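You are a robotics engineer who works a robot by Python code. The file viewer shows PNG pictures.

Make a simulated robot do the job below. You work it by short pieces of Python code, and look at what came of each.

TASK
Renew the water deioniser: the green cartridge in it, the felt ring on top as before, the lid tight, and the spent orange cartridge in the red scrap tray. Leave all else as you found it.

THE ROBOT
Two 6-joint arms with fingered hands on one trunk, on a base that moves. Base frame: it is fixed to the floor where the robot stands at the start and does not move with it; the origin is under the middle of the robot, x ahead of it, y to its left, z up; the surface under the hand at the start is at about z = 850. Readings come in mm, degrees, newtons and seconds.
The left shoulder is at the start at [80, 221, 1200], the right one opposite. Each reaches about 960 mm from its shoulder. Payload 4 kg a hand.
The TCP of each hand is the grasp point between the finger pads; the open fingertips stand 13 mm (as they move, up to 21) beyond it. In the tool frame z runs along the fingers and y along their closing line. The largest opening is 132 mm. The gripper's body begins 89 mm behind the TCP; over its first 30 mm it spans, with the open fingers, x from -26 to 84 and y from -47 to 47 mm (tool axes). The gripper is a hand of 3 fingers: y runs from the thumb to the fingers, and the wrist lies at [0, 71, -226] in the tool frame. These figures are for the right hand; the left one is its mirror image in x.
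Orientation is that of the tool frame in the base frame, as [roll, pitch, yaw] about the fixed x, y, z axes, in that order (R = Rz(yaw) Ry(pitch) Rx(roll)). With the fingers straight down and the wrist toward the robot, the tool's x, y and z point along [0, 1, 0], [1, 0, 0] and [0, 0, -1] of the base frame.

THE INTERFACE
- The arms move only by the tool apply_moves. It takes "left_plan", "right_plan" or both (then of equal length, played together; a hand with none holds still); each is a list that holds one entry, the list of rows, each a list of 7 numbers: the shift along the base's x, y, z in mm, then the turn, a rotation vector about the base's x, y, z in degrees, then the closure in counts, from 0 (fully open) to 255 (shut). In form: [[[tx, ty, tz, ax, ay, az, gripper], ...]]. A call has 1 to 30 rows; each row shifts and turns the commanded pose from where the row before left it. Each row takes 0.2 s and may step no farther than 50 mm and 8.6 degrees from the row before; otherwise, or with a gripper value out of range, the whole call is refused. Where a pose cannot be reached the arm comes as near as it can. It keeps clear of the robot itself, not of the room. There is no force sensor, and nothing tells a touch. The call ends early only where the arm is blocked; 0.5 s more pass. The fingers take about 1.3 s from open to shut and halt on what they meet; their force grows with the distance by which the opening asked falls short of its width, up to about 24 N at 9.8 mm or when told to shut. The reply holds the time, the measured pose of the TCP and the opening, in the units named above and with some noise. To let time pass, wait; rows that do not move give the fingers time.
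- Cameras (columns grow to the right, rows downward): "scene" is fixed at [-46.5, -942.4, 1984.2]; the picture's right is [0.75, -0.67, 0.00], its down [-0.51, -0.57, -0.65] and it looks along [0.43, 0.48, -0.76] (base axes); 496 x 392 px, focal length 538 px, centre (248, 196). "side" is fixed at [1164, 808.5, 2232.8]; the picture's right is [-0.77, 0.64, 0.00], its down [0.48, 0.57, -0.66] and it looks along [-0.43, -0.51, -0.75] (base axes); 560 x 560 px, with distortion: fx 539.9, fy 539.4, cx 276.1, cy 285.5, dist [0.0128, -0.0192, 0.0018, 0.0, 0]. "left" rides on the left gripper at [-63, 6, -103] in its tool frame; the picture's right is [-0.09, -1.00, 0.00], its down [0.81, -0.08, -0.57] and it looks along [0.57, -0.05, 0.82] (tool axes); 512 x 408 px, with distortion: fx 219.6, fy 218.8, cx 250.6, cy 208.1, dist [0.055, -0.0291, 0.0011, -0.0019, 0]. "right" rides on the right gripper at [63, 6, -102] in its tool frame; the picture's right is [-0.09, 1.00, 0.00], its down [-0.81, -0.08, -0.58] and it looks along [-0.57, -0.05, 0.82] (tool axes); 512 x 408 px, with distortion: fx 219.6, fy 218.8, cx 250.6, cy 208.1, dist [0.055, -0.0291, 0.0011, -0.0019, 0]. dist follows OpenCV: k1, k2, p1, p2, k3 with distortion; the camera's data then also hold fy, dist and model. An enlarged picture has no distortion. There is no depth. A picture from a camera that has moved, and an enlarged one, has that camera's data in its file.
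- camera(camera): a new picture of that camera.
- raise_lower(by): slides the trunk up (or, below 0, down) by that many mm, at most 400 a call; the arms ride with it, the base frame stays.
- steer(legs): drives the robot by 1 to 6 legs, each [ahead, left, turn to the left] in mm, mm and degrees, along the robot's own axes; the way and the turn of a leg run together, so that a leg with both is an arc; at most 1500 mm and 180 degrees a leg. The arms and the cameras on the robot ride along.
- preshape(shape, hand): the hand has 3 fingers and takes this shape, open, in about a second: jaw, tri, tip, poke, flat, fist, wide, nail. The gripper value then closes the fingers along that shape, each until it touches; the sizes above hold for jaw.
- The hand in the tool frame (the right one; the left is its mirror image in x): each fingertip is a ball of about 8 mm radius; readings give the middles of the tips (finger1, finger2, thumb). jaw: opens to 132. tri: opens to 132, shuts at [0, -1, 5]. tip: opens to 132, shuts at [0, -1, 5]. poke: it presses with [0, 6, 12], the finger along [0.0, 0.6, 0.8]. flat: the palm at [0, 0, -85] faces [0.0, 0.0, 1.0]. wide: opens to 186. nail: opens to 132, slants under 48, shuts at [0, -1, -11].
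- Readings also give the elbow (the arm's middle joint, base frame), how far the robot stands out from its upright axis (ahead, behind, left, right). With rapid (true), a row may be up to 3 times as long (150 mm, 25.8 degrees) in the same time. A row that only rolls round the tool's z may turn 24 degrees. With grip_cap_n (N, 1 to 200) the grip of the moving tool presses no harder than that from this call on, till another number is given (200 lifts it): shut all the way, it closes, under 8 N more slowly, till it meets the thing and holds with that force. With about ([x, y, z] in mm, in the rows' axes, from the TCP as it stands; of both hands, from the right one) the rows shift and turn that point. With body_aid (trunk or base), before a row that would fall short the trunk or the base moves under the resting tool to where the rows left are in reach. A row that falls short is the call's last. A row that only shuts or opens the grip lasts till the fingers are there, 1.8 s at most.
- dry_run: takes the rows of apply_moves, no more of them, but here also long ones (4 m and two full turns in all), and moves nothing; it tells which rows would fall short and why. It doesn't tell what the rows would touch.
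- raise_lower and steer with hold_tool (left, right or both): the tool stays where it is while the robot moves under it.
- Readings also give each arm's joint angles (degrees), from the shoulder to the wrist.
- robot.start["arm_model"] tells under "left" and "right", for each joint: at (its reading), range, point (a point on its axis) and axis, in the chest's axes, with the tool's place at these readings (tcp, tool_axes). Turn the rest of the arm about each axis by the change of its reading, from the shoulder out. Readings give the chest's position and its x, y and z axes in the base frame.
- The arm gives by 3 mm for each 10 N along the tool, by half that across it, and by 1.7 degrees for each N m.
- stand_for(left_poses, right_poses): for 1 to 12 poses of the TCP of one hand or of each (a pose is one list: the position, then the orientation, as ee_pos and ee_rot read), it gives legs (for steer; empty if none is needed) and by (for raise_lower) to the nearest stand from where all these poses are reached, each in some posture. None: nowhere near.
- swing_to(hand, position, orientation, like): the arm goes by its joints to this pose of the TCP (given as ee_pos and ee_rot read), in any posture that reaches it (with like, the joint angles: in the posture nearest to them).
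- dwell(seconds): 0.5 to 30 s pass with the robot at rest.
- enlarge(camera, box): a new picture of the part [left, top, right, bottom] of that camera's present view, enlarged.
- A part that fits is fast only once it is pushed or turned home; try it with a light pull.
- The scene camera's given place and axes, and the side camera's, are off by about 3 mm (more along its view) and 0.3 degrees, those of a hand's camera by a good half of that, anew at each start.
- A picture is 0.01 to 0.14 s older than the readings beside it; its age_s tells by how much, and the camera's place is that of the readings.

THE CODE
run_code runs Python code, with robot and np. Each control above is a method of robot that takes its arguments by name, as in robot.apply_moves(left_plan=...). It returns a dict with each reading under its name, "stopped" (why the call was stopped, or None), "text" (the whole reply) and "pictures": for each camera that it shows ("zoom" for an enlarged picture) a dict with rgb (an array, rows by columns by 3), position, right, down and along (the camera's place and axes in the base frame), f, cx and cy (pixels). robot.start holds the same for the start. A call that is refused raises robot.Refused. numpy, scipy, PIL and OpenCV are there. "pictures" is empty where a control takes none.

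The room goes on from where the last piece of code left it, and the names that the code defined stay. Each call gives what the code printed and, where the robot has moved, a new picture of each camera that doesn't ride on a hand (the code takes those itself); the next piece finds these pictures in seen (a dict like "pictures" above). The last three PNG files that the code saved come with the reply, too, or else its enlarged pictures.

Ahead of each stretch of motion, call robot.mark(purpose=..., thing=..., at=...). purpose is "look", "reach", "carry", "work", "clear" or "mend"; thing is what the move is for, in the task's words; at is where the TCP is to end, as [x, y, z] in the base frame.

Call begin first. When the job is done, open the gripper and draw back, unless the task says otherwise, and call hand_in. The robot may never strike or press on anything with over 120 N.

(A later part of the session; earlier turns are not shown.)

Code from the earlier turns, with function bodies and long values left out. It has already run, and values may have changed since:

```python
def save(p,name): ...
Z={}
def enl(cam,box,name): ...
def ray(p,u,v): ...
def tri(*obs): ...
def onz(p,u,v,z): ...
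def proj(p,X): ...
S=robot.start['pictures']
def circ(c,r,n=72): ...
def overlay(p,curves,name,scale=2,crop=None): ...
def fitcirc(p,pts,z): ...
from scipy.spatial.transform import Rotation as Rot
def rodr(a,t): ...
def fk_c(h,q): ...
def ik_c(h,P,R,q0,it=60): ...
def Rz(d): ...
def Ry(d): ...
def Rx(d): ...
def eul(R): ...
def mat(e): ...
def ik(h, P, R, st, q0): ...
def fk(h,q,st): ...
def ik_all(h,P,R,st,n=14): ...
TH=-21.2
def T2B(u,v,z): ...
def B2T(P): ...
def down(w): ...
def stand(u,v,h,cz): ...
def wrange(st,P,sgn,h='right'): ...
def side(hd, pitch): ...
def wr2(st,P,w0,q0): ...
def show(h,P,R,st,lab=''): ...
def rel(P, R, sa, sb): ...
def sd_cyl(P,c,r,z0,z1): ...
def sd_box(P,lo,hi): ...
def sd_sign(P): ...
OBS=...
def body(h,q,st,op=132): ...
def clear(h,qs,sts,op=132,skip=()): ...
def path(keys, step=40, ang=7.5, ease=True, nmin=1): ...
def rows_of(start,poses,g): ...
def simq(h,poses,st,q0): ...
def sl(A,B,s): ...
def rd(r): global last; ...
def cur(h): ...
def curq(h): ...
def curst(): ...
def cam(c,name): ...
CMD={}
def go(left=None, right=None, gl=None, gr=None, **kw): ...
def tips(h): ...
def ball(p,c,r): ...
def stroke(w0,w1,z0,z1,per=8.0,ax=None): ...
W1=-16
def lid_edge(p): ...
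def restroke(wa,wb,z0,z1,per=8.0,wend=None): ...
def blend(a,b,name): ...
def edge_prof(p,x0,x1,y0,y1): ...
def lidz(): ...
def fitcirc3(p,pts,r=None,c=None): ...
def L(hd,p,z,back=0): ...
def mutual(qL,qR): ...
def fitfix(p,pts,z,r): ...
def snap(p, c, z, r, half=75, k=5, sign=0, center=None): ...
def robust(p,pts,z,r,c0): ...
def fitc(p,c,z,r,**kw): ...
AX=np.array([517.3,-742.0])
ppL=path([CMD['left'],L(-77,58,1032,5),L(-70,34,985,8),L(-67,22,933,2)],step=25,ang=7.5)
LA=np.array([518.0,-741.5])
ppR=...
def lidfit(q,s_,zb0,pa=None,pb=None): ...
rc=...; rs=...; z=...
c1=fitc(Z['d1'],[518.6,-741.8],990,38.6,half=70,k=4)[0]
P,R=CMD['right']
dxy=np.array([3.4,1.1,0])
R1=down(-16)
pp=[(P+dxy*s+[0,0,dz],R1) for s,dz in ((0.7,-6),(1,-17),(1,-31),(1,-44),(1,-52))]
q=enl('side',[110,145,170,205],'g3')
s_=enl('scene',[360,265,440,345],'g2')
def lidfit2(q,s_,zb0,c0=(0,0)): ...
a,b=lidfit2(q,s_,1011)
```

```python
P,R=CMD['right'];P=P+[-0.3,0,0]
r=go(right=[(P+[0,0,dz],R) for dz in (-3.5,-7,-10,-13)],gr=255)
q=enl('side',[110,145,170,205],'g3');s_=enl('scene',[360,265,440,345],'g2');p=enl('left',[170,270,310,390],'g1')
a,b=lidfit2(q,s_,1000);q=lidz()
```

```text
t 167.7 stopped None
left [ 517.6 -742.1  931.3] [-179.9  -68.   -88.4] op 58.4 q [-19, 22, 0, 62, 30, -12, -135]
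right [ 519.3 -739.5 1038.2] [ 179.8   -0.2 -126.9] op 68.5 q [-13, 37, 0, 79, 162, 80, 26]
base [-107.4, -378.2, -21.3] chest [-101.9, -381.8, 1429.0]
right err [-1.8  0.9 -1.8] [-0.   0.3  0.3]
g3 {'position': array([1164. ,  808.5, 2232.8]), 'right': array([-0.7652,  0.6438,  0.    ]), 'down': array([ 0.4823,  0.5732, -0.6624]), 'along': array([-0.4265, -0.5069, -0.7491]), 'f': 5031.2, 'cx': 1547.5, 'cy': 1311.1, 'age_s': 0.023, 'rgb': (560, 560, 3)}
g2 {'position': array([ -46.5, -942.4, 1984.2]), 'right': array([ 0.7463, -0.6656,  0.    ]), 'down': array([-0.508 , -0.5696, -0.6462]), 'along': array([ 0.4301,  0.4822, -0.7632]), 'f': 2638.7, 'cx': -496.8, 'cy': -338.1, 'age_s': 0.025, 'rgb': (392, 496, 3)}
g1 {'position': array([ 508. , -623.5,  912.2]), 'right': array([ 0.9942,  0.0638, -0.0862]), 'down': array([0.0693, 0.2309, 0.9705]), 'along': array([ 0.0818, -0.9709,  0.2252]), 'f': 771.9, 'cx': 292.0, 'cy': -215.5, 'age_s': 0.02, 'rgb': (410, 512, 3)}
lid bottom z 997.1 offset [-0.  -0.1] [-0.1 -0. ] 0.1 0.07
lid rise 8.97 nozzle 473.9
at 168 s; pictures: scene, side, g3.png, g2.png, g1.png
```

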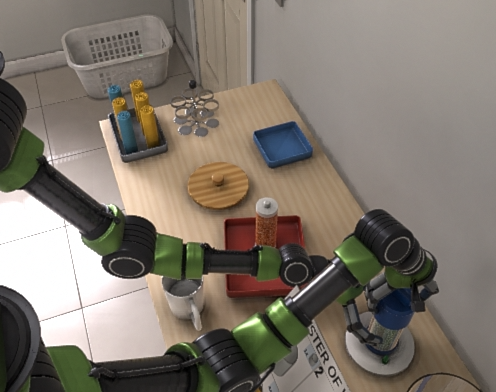

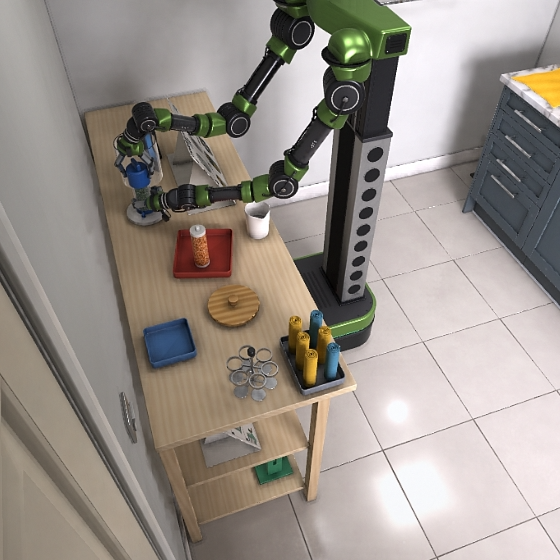

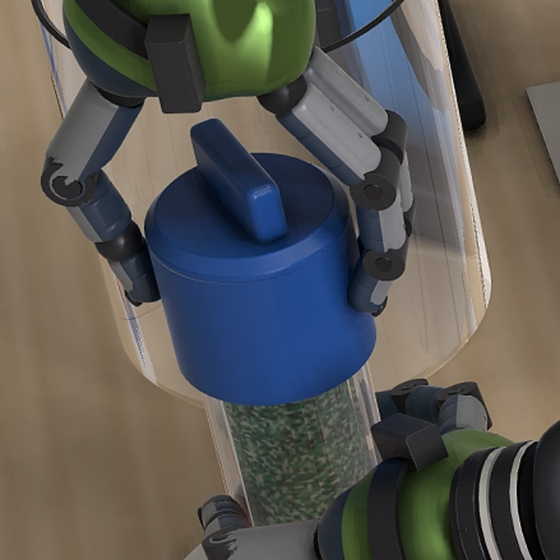

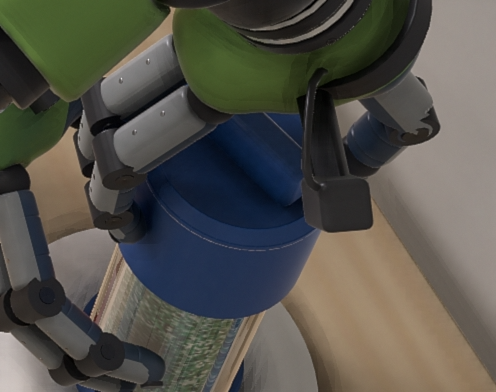

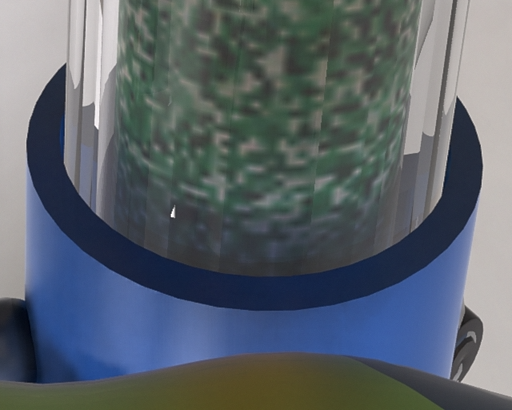

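```python
P,R=CMD['right'];print(P)
robot.mark(purpose='work',thing='deioniser lid',at=[float(AX[0]),float(AX[1]),1030])
W0=-101
s=stroke(W1,W0,P[2],P[2]-2.5);Pe=np.array([519.6,-742.6])
pp=[(np.array([*(P[:2]+(Pe-P[:2])*(i+1)/len(s)),a[0][2]]),a[1]) for i,a in enumerate(s)]
r=go(right=pp,gr=255)
q=lidz();p=enl('right',[130,60,400,330],'g1');p=enl('left',[170,270,310,390],'g2')
```

```text
[ 521.1 -740.4 1040. ]
t 170.6 stopped None
left [ 517.5 -742.1  931.4] [-179.9  -68.   -88.4] op 58.4 q [-19, 22, 0, 61, 30, -11, -136]
right [ 516.5 -742.7 1036.5] [-179.8   -0.3  147.9] op 68.6 q [-15, 54, 0, 47, 140, 115, 103]
base [-107.4, -378.2, -21.3] chest [-102.9, -379.3, 1429.6]
right err [-3.1 -0.1 -1. ] [-0.   0.4  0.1]
lid rise 8.28 nozzle 473.94
g1 {'position': array([ 467.7, -705.7, 1138.5]), 'right': array([ 6.062e-01,  7.954e-01, -7.000e-04]), 'down': array([ 0.6531, -0.4973,  0.5711]), 'along': array([ 0.4539, -0.3466, -0.8209]), 'f': 337.3, 'cx': 234.0, 'cy': 224.5, 'age_s': 0.022, 'rgb': (410, 512, 3)}
g2 {'position': array([ 507.8, -623.5,  912.2]), 'right': array([ 0.9942,  0.0643, -0.0858]), 'down': array([0.0689, 0.2306, 0.9706]), 'along': array([ 0.0822, -0.9709,  0.2248]), 'f': 771.9, 'cx': 292.0, 'cy': -215.5, 'age_s': 0.026, 'rgb': (410, 512, 3)}
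at 171 s; pictures: scene, side, g1.png, g2.png
```

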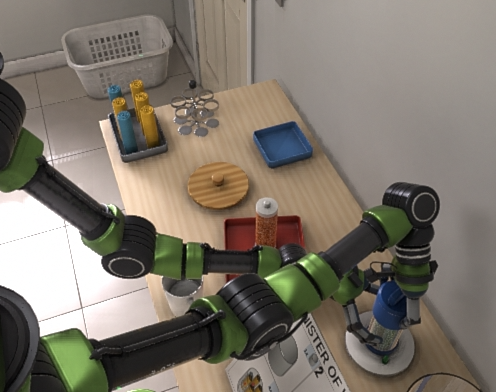

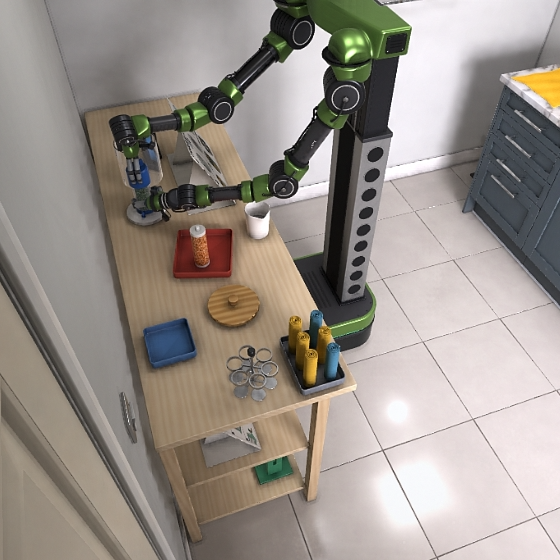

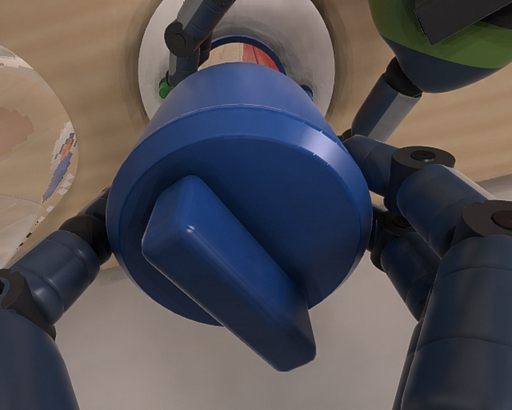

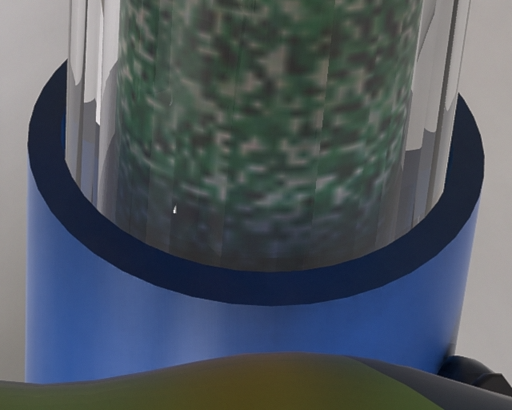

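```python
AX=np.array([519.2,-741.6])
def rise():
    q=robot.enlarge(camera='side',box=[115,150,175,230])['pictures']['zoom']
    a=edge_prof(q,222,238,235,295);b=edge_prof(q,260,270,462,485)
    return round(((b-a)-(472.85-280.87))/1.53,2),round(b,2),q
import io,contextlib
def tighten(z,per=12.5):
    pp,g=restroke(W1,W0,z,z,per=per)
    with contextlib.redirect_stdout(io.StringIO()):
        r=go(right=pp,gr=g)
    h,b,q=rise();P,R=cur('right')
    print('rise',h,'nozzle',b,'stopped',r['stopped'],'err',(P-CMD['right'][0]).round(1),np.degrees(Rot.from_matrix(R@CMD['right'][1].T).as_rotvec()).round(1),'op',r['right_opening'],'left',r['left_ee_pos'],r['left_opening'])
    return h,r
h0=8.28
for k in range(4):
    h,r=tighten(1036.5-0.7*k)
    if r['stopped'] or h>h0-0.25: break
    h0=h
```

```text
rise 7.37 nozzle 473.92 stopped None err [-2.6 -0.8 -2. ] [0.2 0.3 0.4] op 68.6 left [517.2, -742.2, 931.4] 58.4
rise 6.71 nozzle 473.95 stopped None err [-2.2 -0.4 -2.6] [ 0.  -0.   0.4] op 68.7 left [517.2, -742.1, 931.4] 58.3
rise 5.94 nozzle 473.96 stopped None err [-4.6 -1.8 -1.9] [-0.   0.1  0.5] op 68.6 left [517.3, -742.2, 931.5] 58.3
rise 5.36 nozzle 473.95 stopped None err [-5.  -0.7 -3.3] [-0.   0.5  0.5] op 68.4 left [517.2, -742.1, 931.4] 58.3
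at 193 s; pictures: scene, side, 227_zoom.png, 229_zoom.png, 231_zoom.png
```

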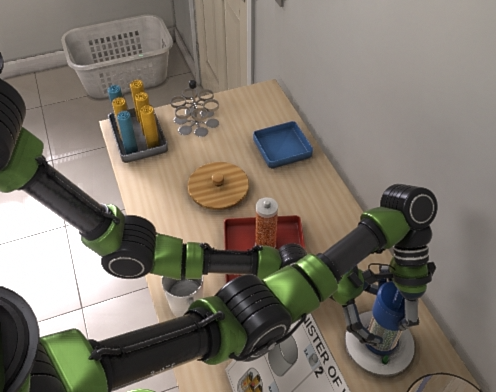

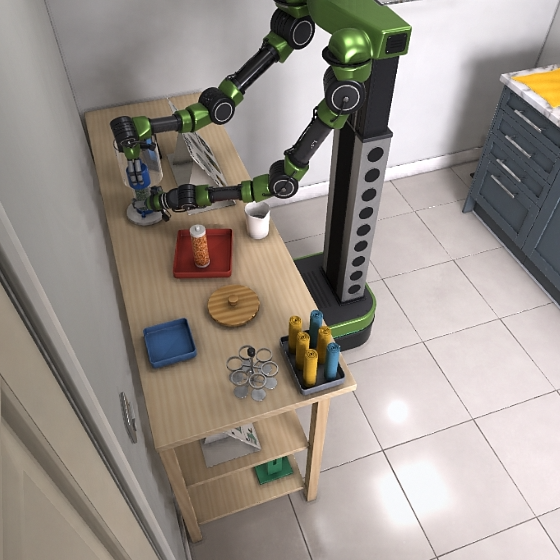

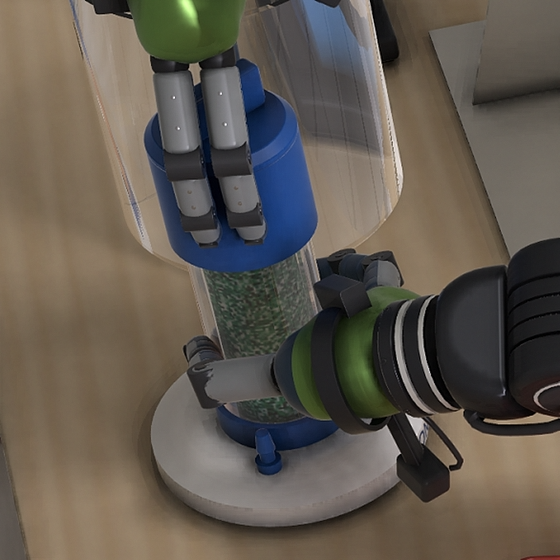

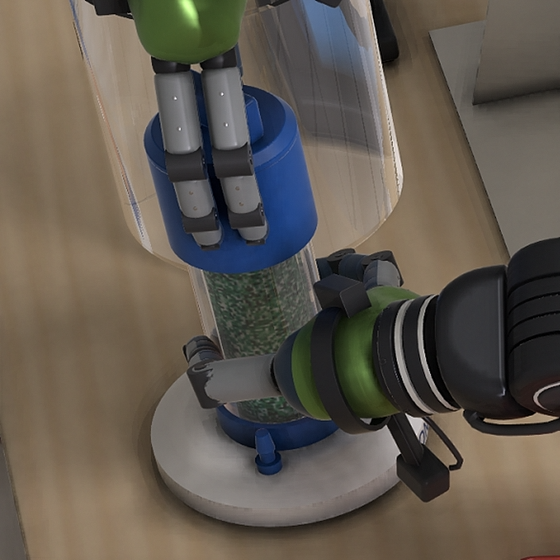

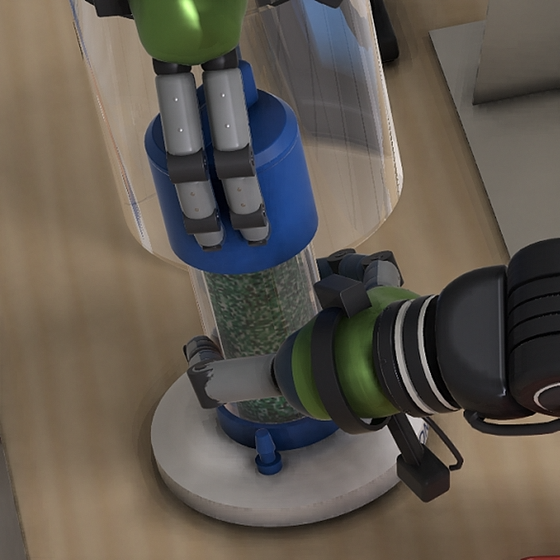

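```python
TA=np.array([517.8,-741.8]);DR=np.zeros(3)
def quiet(**k):
    with contextlib.redirect_stdout(io.StringIO()): return go(**k)
def tighten(z,per=12.5,wend=None,corr=None):
    global DR
    wend=W0 if wend is None else wend
    P0=CMD['right'][0];wnow=np.degrees(np.arctan2(-CMD['right'][1][1,1],-CMD['right'][1][0,1]))-TH
    wm=W1-7;n=int(np.ceil(abs(wm-wnow)/23))
    tgt=np.array([*TA,z])
    back=[(P0,down(w)) for w in np.linspace(wnow,wm,n+1)[1:]]+[(tgt-DR,down(W1))]
    r=quiet(right=[CMD['right']]+back,gr=80)
    e=cur('right')[0]-tgt;DR=DR+0.7*e;P1=tgt-DR
    print('free err',e.round(1),end=' ')
    pre=[(P1,down(W1))] if np.abs(e).max()>1.2 else []
    if not pre: P1=CMD['right'][0]
    s=[(P1,a[1]) for a in stroke(W1,wend,z,z,per)]
    r=quiet(right=pre+[(P1,down(W1))]+s,gr=[80]*len(pre)+[255]*(len(s)+1))
    h,b,q=rise();P,R=cur('right')
    print('rise',h,'nozzle',b,'stopped',r['stopped'],'pos',P.round(1),np.degrees(Rot.from_matrix(R@CMD['right'][1].T).as_rotvec()).round(1),'op',r['right_opening'],'left',r['left_ee_pos'],r['left_opening'],'J6',r['right_joint angles'][5])
    return h,r
DR=np.array([-3.0,-0.7,-2.0]);h0=5.36
for k in range(3):
    h,r=tighten(1030-0.7*k)
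    if r['stopped'] or h>h0-0.25: break
    h0=h
p=enl('right',[130,60,400,330],'g1')
```

```text
free err [2.1 1.5 0.4] rise 4.69 nozzle 473.98 stopped None pos [ 517.1 -742.3 1029.2] [0.  0.2 0.4] op 68.8 left [517.3, -742.1, 931.3] 58.1 J6 114.5
free err [ 0.8 -1.3  0.8] rise 3.92 nozzle 473.95 stopped None pos [ 514.7 -741.3 1027.9] [-0.1  0.1  0.1] op 68.7 left [517.2, -742.2, 931.3] 58.1 J6 114.4
free err [-0.3  1.   0.7] rise 3.28 nozzle 473.97 stopped None pos [ 514.9 -741.3 1028.4] [0.2 0.3 0.5] op 68.5 left [517.0, -742.0, 931.4] 58.0 J6 114.2
g1 {'position': array([ 465. , -704.1, 1130.7]), 'right': array([ 0.6009,  0.7994, -0.0011]), 'down': array([ 0.657 , -0.4931,  0.5703]), 'along': array([ 0.4553, -0.3433, -0.8214]), 'f': 337.3, 'cx': 234.0, 'cy': 224.5, 'age_s': 0.025, 'rgb': (410, 512, 3)}
at 212 s; pictures: scene, side, g1.png
```

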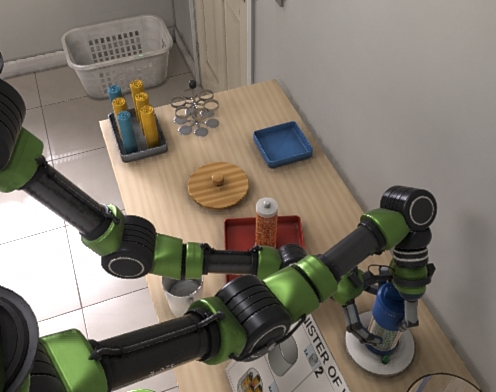

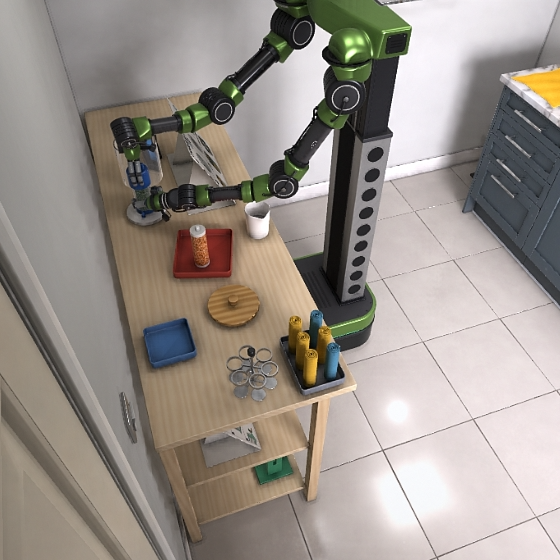

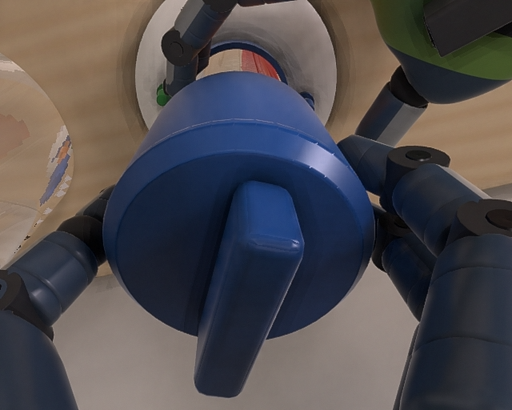

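```python
h0=3.28
for k in range(4):
    h,r=tighten(1028-0.6*k)
    if r['stopped'] or h>h0-0.25: break
    h0=h
p=enl('right',[130,60,400,330],'g1');q=enl('side',[115,150,175,230],'g3')
```

```text
free err [-1.  -0.6  0.6] rise 2.59 nozzle 473.99 stopped None pos [ 515.4 -741.4 1027. ] [ 0.3 -0.1  0.5] op 68.6 left [517.1, -742.1, 931.3] 57.9 J6 114.2
free err [ 0.9 -0.7 -1.2] rise 1.89 nozzle 474.06 stopped None pos [ 516.4 -742.8 1025.8] [-0.   0.1  0.3] op 68.9 left [517.1, -742.1, 931.3] 57.9 J6 114.0
free err [-1.6  1.3  0.1] rise 1.22 nozzle 474.08 stopped None pos [ 514.9 -744.4 1024.3] [-0.   0.5  0.3] op 68.7 left [517.1, -742.1, 931.4] 57.9 J6 113.8
free err [ 0.  -0.7  0. ] rise 0.49 nozzle 474.03 stopped None pos [ 513.9 -742.7 1024.4] [0.2 0.1 0.4] op 68.1 left [517.1, -742.1, 931.4] 57.9 J6 113.9
g1 {'position': array([ 465.2, -704.3, 1128.2]), 'right': array([6.029e-01, 7.979e-01, 6.000e-04]), 'down': array([ 0.6547, -0.4951,  0.5712]), 'along': array([ 0.456 , -0.3439, -0.8208]), 'f': 337.3, 'cx': 234.0, 'cy': 224.5, 'age_s': 0.022, 'rgb': (410, 512, 3)}
g3 {'position': array([1164. ,  808.5, 2232.8]), 'right': array([-0.7652,  0.6438,  0.    ]), 'down': array([ 0.4823,  0.5732, -0.6624]), 'along': array([-0.4265, -0.5069, -0.7491]), 'f': 3773.4, 'cx': 1195.6, 'cy': 948.3, 'age_s': 0.03, 'rgb': (560, 560, 3)}
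at 236 s; pictures: scene, side, g1.png, g3.png
```

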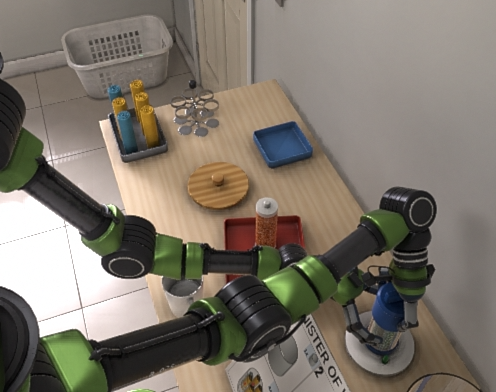

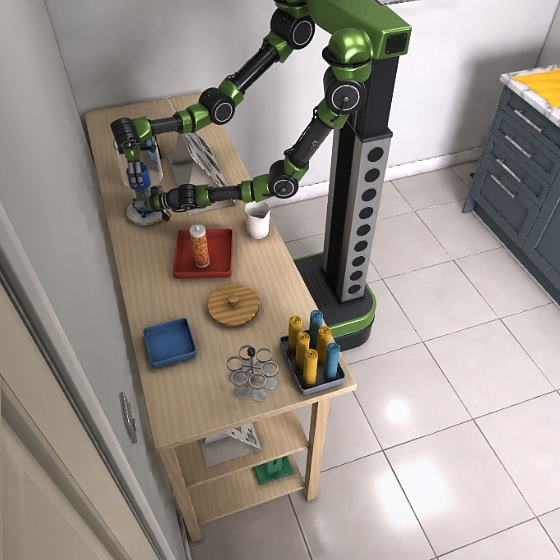

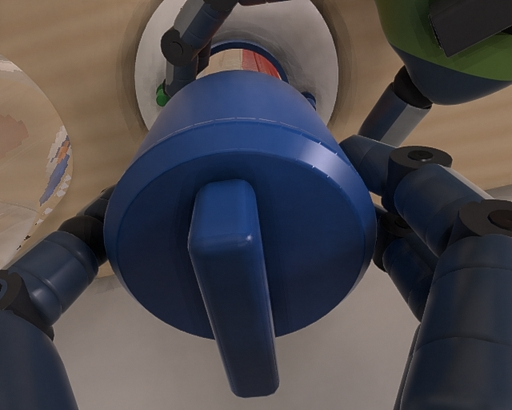

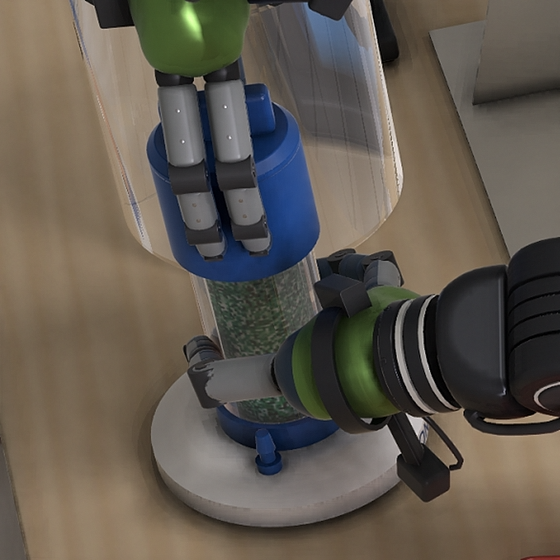

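```python
def state():
    p=robot.enlarge(camera='right',box=[130,60,400,330])['pictures']['zoom']
    l=robot.enlarge(camera='left',box=[300,0,400,130])['pictures']['zoom']
    return p,l
h,r=tighten(1026,per=8,wend=-70)
p0_,l0_=state();save(p0_,'o1.png');save(l0_,'o2.png');q=enl('side',[115,150,175,230],'g3')
```

```text
free err [ 0.6  0.3 -0.8] rise 0.02 nozzle 474.05 stopped None pos [ 517.1 -743.6 1024.8] [0.1 0.1 0.8] op 68.6 left [517.2, -742.1, 931.3] 57.9 J6 99.9
g3 {'position': array([1164. ,  808.5, 2232.8]), 'right': array([-0.7652,  0.6438,  0.    ]), 'down': array([ 0.4823,  0.5732, -0.6624]), 'along': array([-0.4265, -0.5069, -0.7491]), 'f': 3773.4, 'cx': 1195.6, 'cy': 948.3, 'age_s': 0.024, 'rgb': (560, 560, 3)}
at 242 s; pictures: scene, side, o1.png, o2.png, g3.png
```

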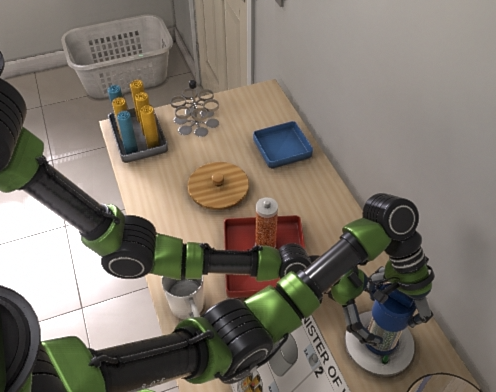

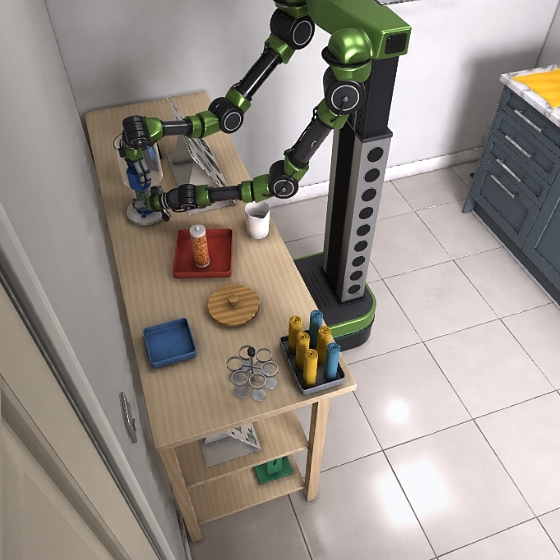

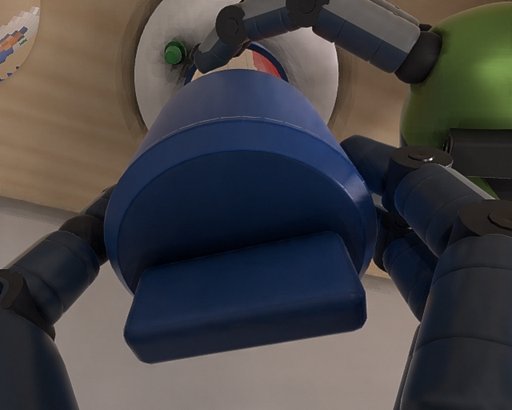

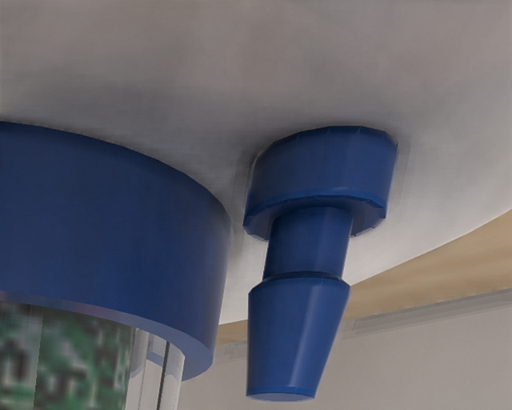

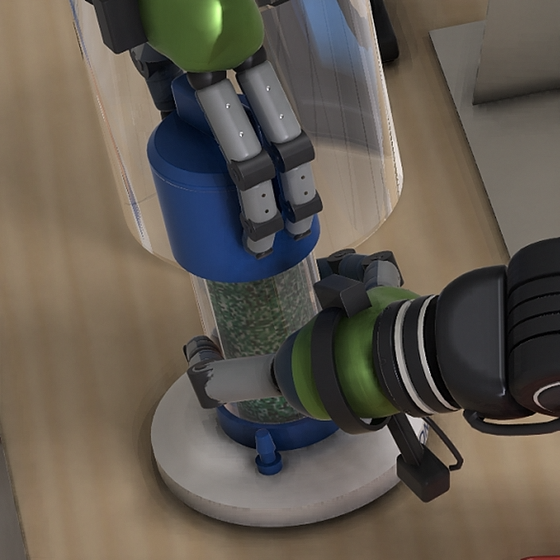

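```python
P=CMD['right'][0]
r=go(right=[(P,down(w)) for w in (-74,-78,-82)],gr=255)
p1_,l1_=state();blend(p0_,p1_,'o1.png');blend(l0_,l1_,'o2.png');print(rise()[:2],last['right_fingertips'],last['left_fingertips'])
```

```text
t 243.5 stopped None
left [ 517.1 -742.1  931.4] [-179.9  -68.   -88.4] op 57.9 q [-19, 22, 0, 62, 29, -11, -135]
right [ 516.8 -743.5 1024.6] [180.   -0.3 168. ] op 68.5 q [-16, 48, 0, 57, 138, 105, 86]
base [-107.4, -378.2, -21.3] chest [-102.3, -380.5, 1429.3]
right err [-3.4 -2.1 -2.4] [0.1 0.3 1.2]
(np.float64(-0.07), np.float64(474.06)) [[11.9, 45.1, 4.4], [-12.5, 45.0, 4.7], [-0.3, -41.4, 4.5]] [[-12.2, 37.4, 5.2], [12.4, 35.8, 4.1], [-0.2, -38.7, 4.3]]
at 243 s; pictures: scene, side, o1.png, o2.png
```

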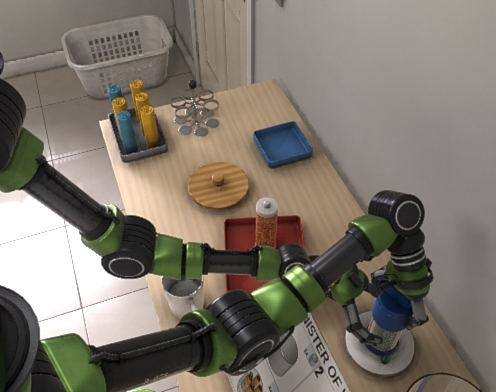

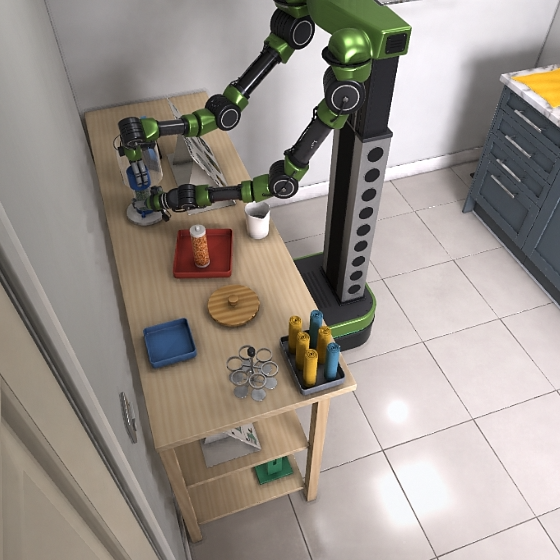

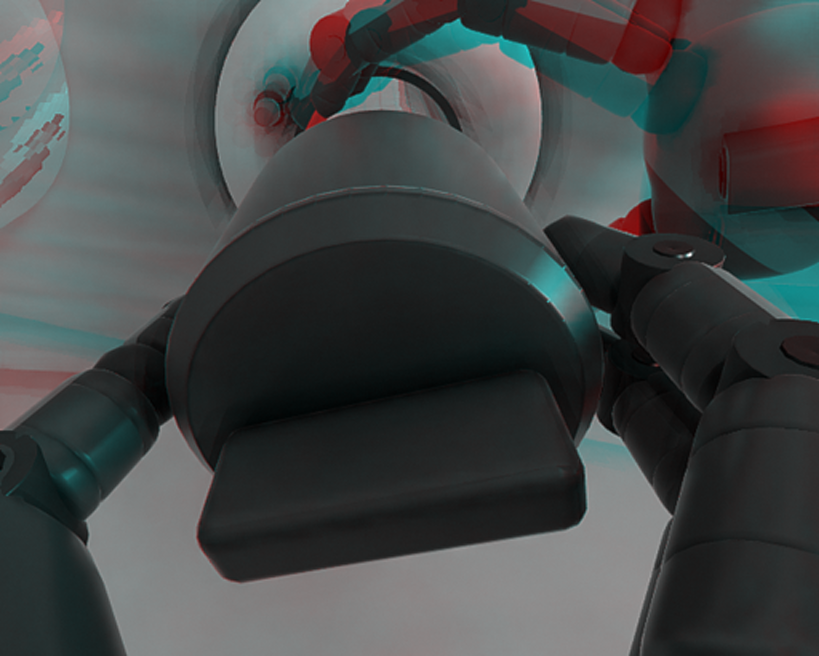

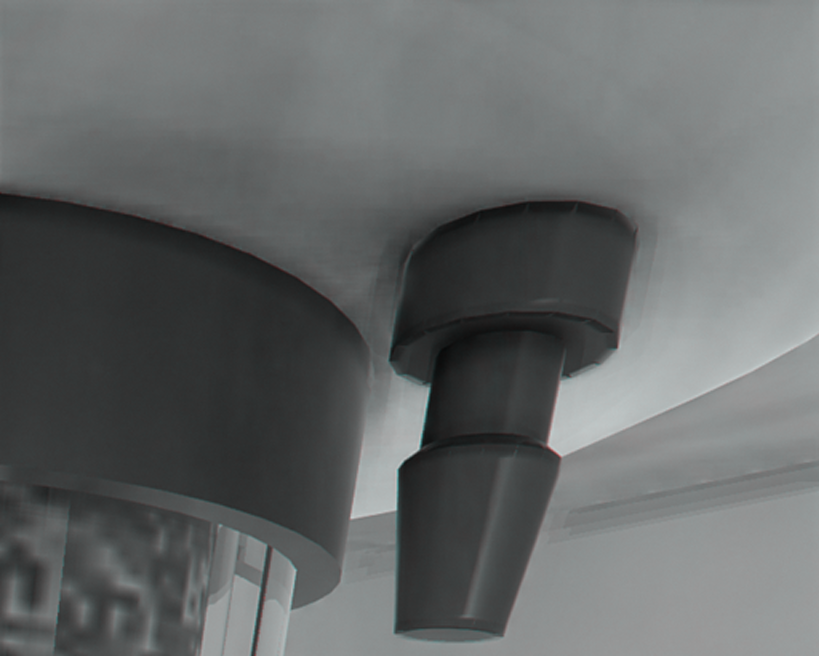

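```python
r=go(right=[(P,down(w)) for w in (-86,-90,-94)],gr=255)
p2_,l2_=state();blend(p0_,p2_,'o1.png');blend(l0_,l2_,'o2.png');print(rise()[:2],last['right_fingertips'],last['left_fingertips'])
```

```text
t 244.6 stopped None
left [ 515.4 -739.2  933.9] [-179.7  -67.9  -89.4] op 57.9 q [-19, 22, 0, 62, 32, -12, -139]
right [ 518.2 -738.6 1024.8] [-179.9   -0.4  157.2] op 68.3 q [-16, 51, 0, 51, 139, 110, 96]
base [-107.3, -378.1, -21.3] chest [-100.8, -380.1, 1429.8]
right err [-2.   2.8 -2.2] [0.1 0.4 2.4]
(np.float64(-0.28), np.float64(477.76)) [[11.9, 45.1, 4.4], [-12.1, 44.4, 4.9], [-0.3, -41.4, 4.5]] [[-12.6, 34.8, 4.2], [12.2, 34.0, 4.0], [0.1, -39.9, 4.5]]
at 245 s; pictures: scene, side, o1.png, o2.png
```

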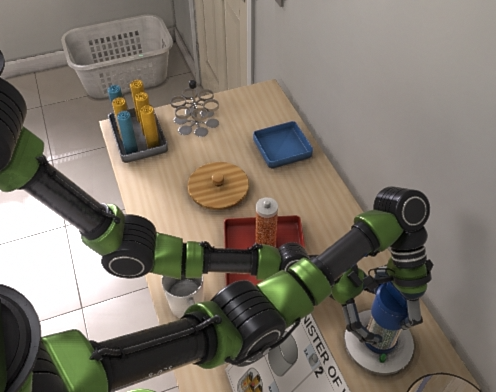

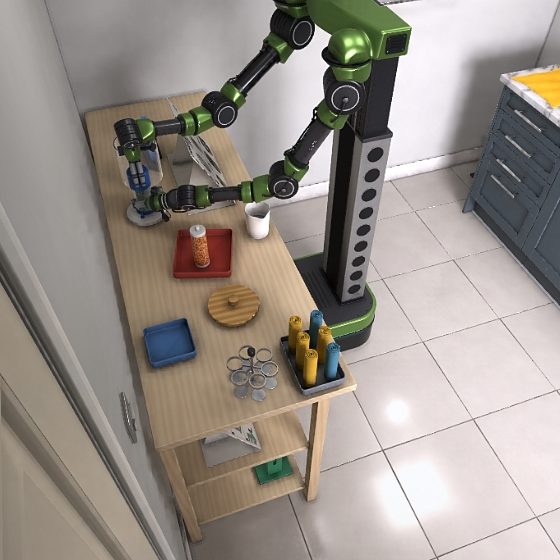

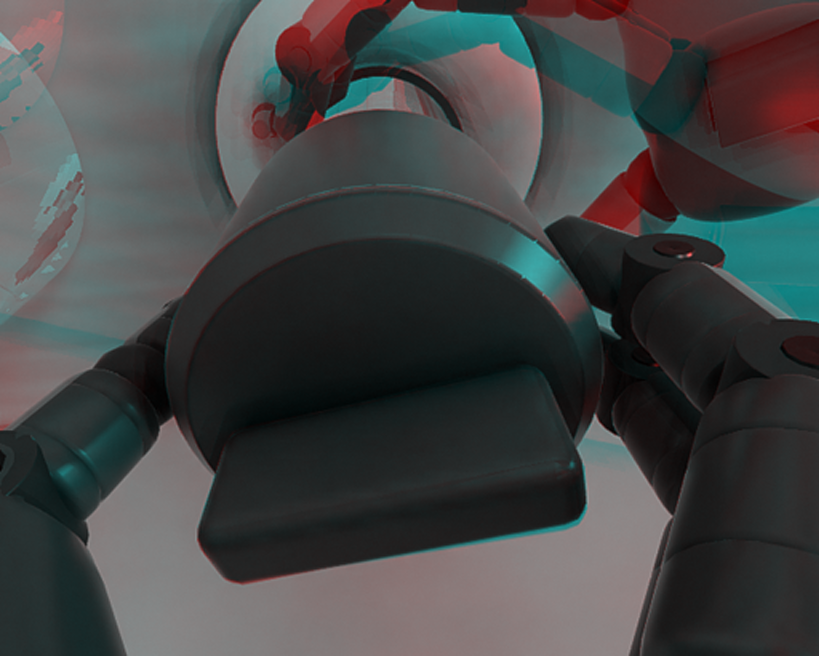

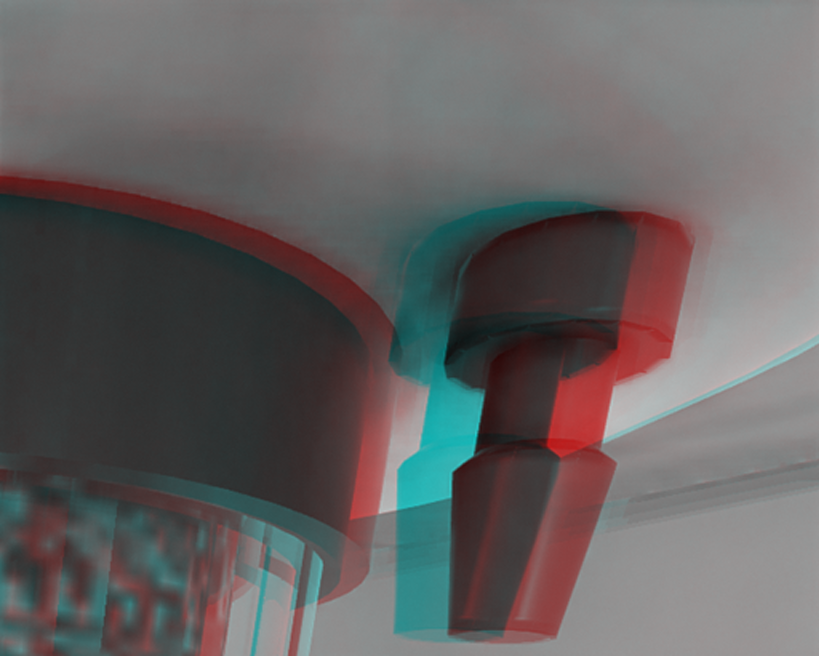

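```python
qo=Z['g3'];q=enl('side',[115,150,175,230],'g4');s_=enl('scene',[345,285,425,380],'g2')
blend(qo,q,'o1.png');blend(Z['tube_scene'],s_,'o2.png')
def blob(p,box,f):
    im=np.asarray(p['rgb']).astype(np.float32)[box[1]:box[3],box[0]:box[2]];m=f(im);ys,xs=np.nonzero(m);return xs.mean()+box[0],ys.mean()+box[1]
gf=lambda im:(im[...,1]>im[...,0]+18)&(im[...,1]>im[...,2]+12)
bf=lambda im:(im[...,2]>im[...,0]+30)
out=[]
for S_,Q_ in ((Z['tube_scene'],qo),(s_,q)):
    g=onz(S_,*blob(S_,(215,285,280,335),gf),882);b=onz(Q_,*blob(Q_,(240,455,295,485),bf),872);out.append((g,b));print(g,b,np.degrees(np.arctan2(*(b-g)[[1,0]])))
```

```text
g4 {'position': array([1164. ,  808.5, 2232.8]), 'right': array([-0.7652,  0.6438,  0.    ]), 'down': array([ 0.4823,  0.5732, -0.6624]), 'along': array([-0.4265, -0.5069, -0.7491]), 'f': 3773.4, 'cx': 1195.6, 'cy': 948.3, 'age_s': 0.033, 'rgb': (560, 560, 3)}
g2 {'position': array([ -46.5, -942.4, 1984.2]), 'right': array([ 0.7463, -0.6656,  0.    ]), 'down': array([-0.508 , -0.5696, -0.6462]), 'along': array([ 0.4301,  0.4822, -0.7632]), 'f': 2222.0, 'cx': -317.3, 'cy': -367.2, 'age_s': 0.035, 'rgb': (392, 496, 3)}
[ 488.3 -782.3  882. ] [ 547.9 -704.6  872. ] 52.5098904044537
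[ 486.7 -776.2  882. ] [ 552.  -706.1  872. ] 47.03031476439101
at 245 s; pictures: g2.png, o1.png, o2.png
```

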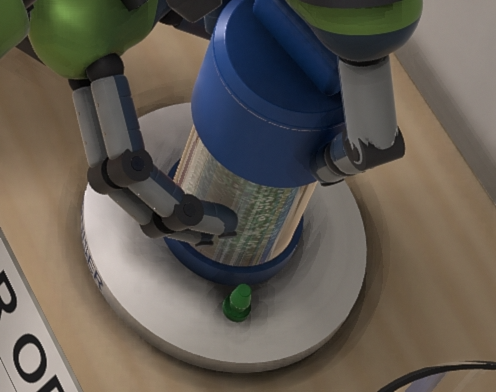

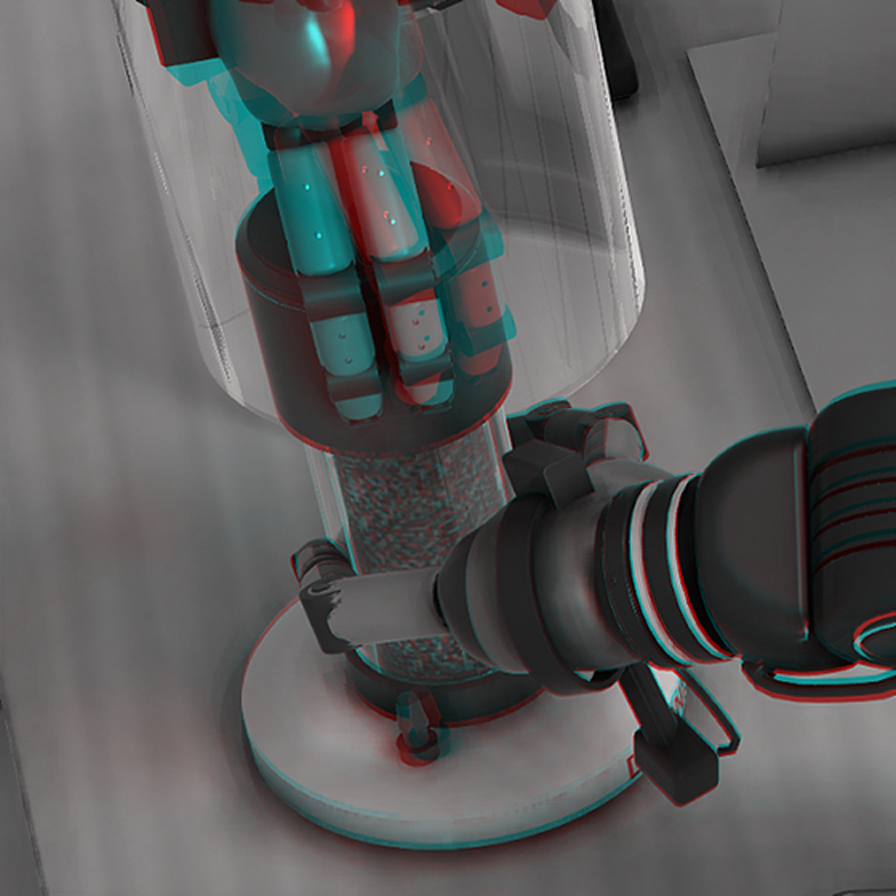

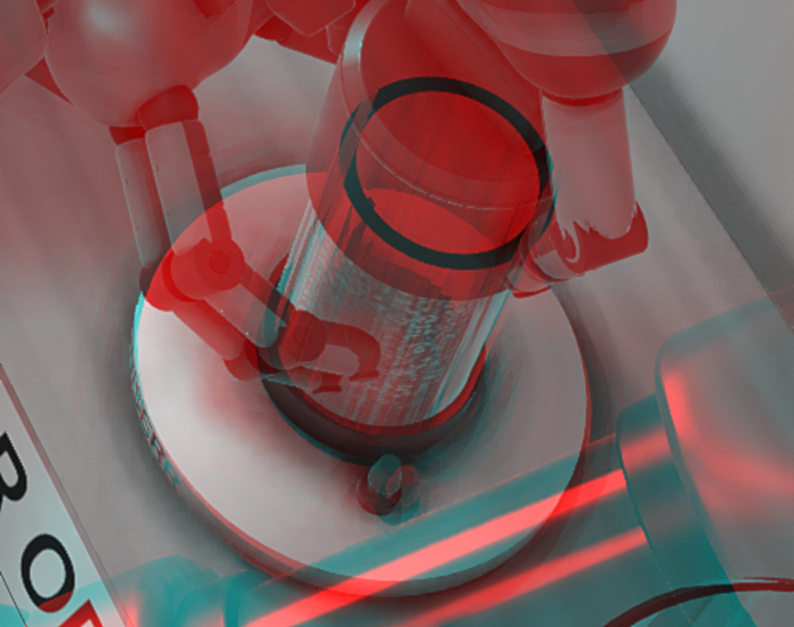

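```python
st=curst();AXF=np.array([518.0,-739.5])
OBS['deio']=lambda P:np.minimum(sd_cyl(P,B2T([*AXF,0])[:2],39,850,1082),sd_cyl(P,B2T([*AXF,0])[:2],75,850,872))
OBS['green']=lambda P:sd_cyl(P,B2T([511,-379,0])[:2],27,850,1026)
P,R=CMD['right']
ppR=path([(P,R),(P+[0,0,75],down(-80)),(T2B(715,-620,1175),down(-52))],step=32)
qsR,e=simq('right',ppR,st,curq('right'));print(len(ppR),e,qsR[-1].round(),clear('right',qsR,st,op=120))
PLc,RLc=CMD['left']
ppL=[CMD['left']]*2+path([CMD['left'],(PLc-45*RLc[:,2]+[0,0,45],RLc),(T2B(690,-365,1125),side(-62,32))],step=28)
qsL,e=simq('left',ppL,st,curq('left'));print(len(ppL),e,qsL[-1].round(),clear('left',qsL,st,op=125))
n=max(len(ppL),len(ppR))
print([mutual(qsL[min(i,len(qsL)-1)],qsR[min(i,len(qsR)-1)]) for i in range(n)])
pad=lambda pp:pp+[pp[-1]]*(n-len(pp))
print(robot.dry_run(left_plan=[rows_of(CMD['left'],pad(ppL),0)],right_plan=[rows_of(CMD['right'],pad(ppR),0)])['text'])
```

```text
9 0.0 [ -5.  43.   0.  92. 146. 107.  38.] {'deio': (8, 0, 3), 'can': (67, 0, 2), 'wall': (77, 0, 10), 'sign': (84, 0, 13)}
12 0.0 [  -8.   13.    0.  113.    9.  -61. -120.] {'deio': (20, 0, 3), 'sign': (34, 0, 10), 'table': (40, 0, 8), 'jug': (45, 0, 12)}
[42, 65, 83, 95, 111, 119, 124, 138, 147, 153, 163, 168]
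every row is in reach
left fingertips at the last pose, as now bent (base frame): [[475.0, -592.0, 1112.0], [478.0, -604.0, 1132.0], [551.0, -589.0, 1122.0]]
right fingertips at the last pose, as now bent (base frame): [[417.0, -799.0, 1169.0], [440.0, -792.0, 1169.0], [454.0, -877.0, 1170.0]]
at 245 s; pictures: scene, side
```

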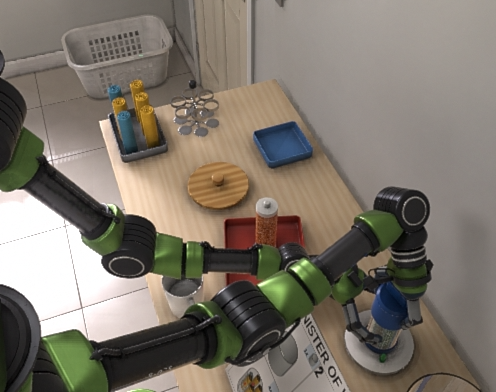

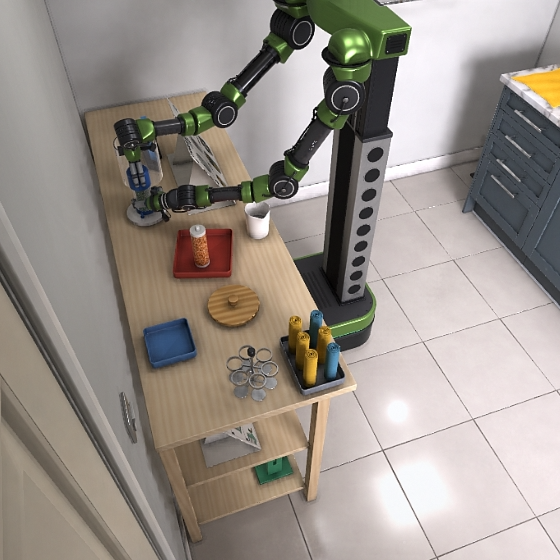

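```python
ppR=path([(P,R),(P+[0,0,90],down(-78)),(T2B(715,-620,1180),down(-52))],step=32)
robot.mark(purpose='clear',thing='deioniser',at=[float(x) for x in ppR[-1][0]])
r=quiet(right=[CMD['right']],gr=45)
gl=[30,20]+[0]*(len(ppL)-2)
r=go(left=[CMD['left']]*2+ppL,gl=[30,30]+gl,right=ppR,gr=np.linspace(45,0,len(ppR)))
q=enl('side',[110,140,185,235],'g1');s_=enl('scene',[330,270,450,390],'g2');enl('side',[130,190,290,380],'g3')
```

```text
t 250.6 stopped None
left [ 510.7 -590.3 1125.7] [-179.8  -58.   -83.5] op 131.6 q [-8, 13, 0, 113, 10, -61, -120]
right [ 439.2 -836.9 1181.1] [ 180.     0.  -162.7] op 130.4 q [-5, 44, 0, 93, 146, 108, 37]
base [-107.4, -378.2, -21.3] chest [-101.4, -379.7, 1428.3]
left err [-0.6 -0.5  0.7] [ 0.  -0.1 -0.1]
right err [-3.2 -0.3  1.1] [0.  0.  0.5]
g1 {'position': array([1164. ,  808.5, 2232.8]), 'right': array([-0.7652,  0.6438,  0.    ]), 'down': array([ 0.4823,  0.5732, -0.6624]), 'along': array([-0.4265, -0.5069, -0.7491]), 'f': 3177.6, 'cx': 1036.5, 'cy': 857.6, 'age_s': 0.045, 'rgb': (560, 560, 3)}
g2 {'position': array([ -46.5, -942.4, 1984.2]), 'right': array([ 0.7463, -0.6656,  0.    ]), 'down': array([-0.508 , -0.5696, -0.6462]), 'along': array([ 0.4301,  0.4822, -0.7632]), 'f': 1759.1, 'cx': -215.9, 'cy': -241.7, 'age_s': 0.014, 'rgb': (392, 496, 3)}
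g3 {'position': array([1164. ,  808.5, 2232.8]), 'right': array([-0.7652,  0.6438,  0.    ]), 'down': array([ 0.4823,  0.5732, -0.6624]), 'along': array([-0.4265, -0.5069, -0.7491]), 'f': 1590.2, 'cx': 474.5, 'cy': 281.6, 'age_s': 0.045, 'rgb': (560, 560, 3)}
at 251 s; pictures: scene, side, g1.png, g2.png, g3.png
```

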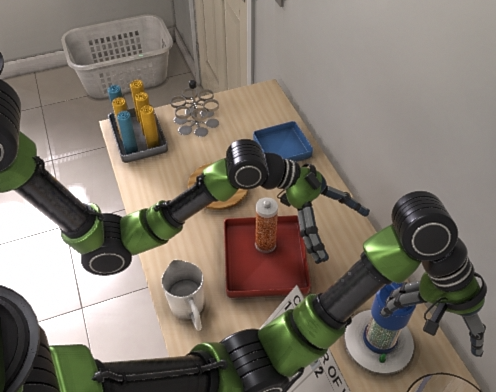

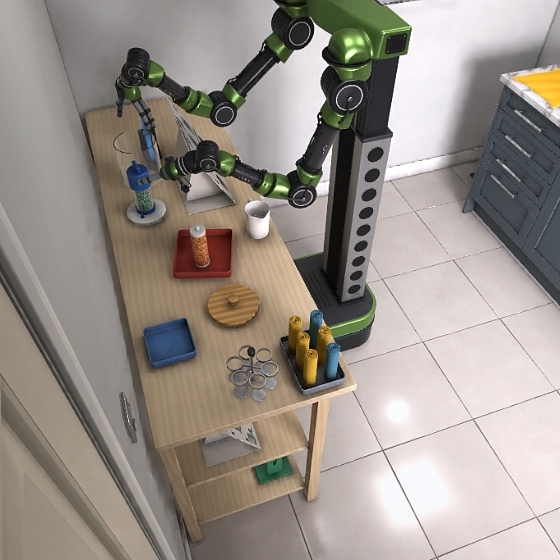

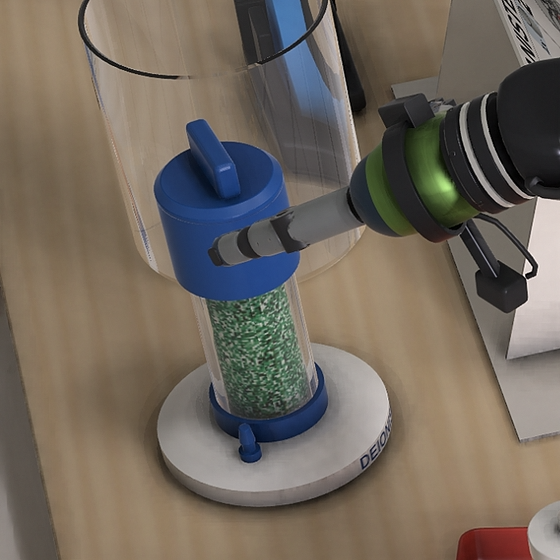

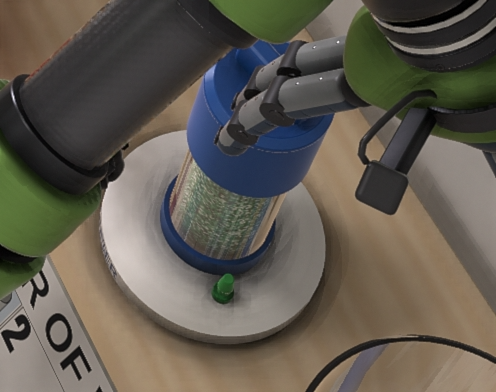

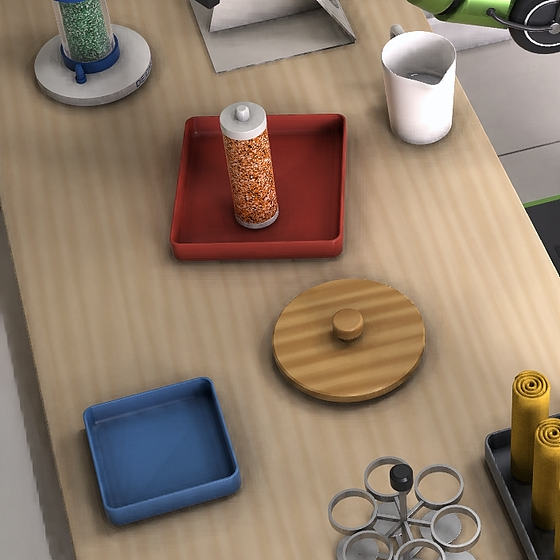

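```python
q=enl('side',[115,150,175,230],'g4')
for n,p_,c in (('start',Z['d1'],[518.6,-741.8]),('end',q,[516.5,-738.5])):
    base=fitc(p_,c,864,75,half=70,k=6)[0];col=fitc(p_,c,872,36.5,half=30,k=5,center=115)[0];lid=fitc(p_,c,990,38.6,half=60,k=6)[0]
    print(n,'base',base,'lid',lid,'lid-base',(lid-base).round(2),'-> dz',round(-((lid-base)@[0.53,1.27])/(0.53**2+1.27**2),2))
blend(S['side'],seen['side'],'o1.png');blend(S['scene'],seen['scene'],'o2.png')
p=enl('left',[130,60,400,330],'g1')
```

```text
g4 {'position': array([1164. ,  808.5, 2232.8]), 'right': array([-0.7652,  0.6438,  0.    ]), 'down': array([ 0.4823,  0.5732, -0.6624]), 'along': array([-0.4265, -0.5069, -0.7491]), 'f': 3773.4, 'cx': 1195.6, 'cy': 948.3, 'age_s': 0.045, 'rgb': (560, 560, 3)}
start base [ 517.56 -743.36] lid [ 518.54 -741.94] lid-base [0.98 1.42] -> dz -1.23
end base [ 517.68 -737.45] lid [ 518.94 -736.01] lid-base [1.26 1.44] -> dz -1.32
g1 {'position': array([ 492.2, -472.2, 1125.7]), 'right': array([ 0.9833,  0.1649, -0.0768]), 'down': array([0.0669, 0.0652, 0.9956]), 'along': array([ 0.1691, -0.9841,  0.0531]), 'f': 337.3, 'cx': 234.0, 'cy': 224.5, 'age_s': 0.042, 'rgb': (410, 512, 3)}
at 251 s; pictures: o1.png, o2.png, g1.png
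```

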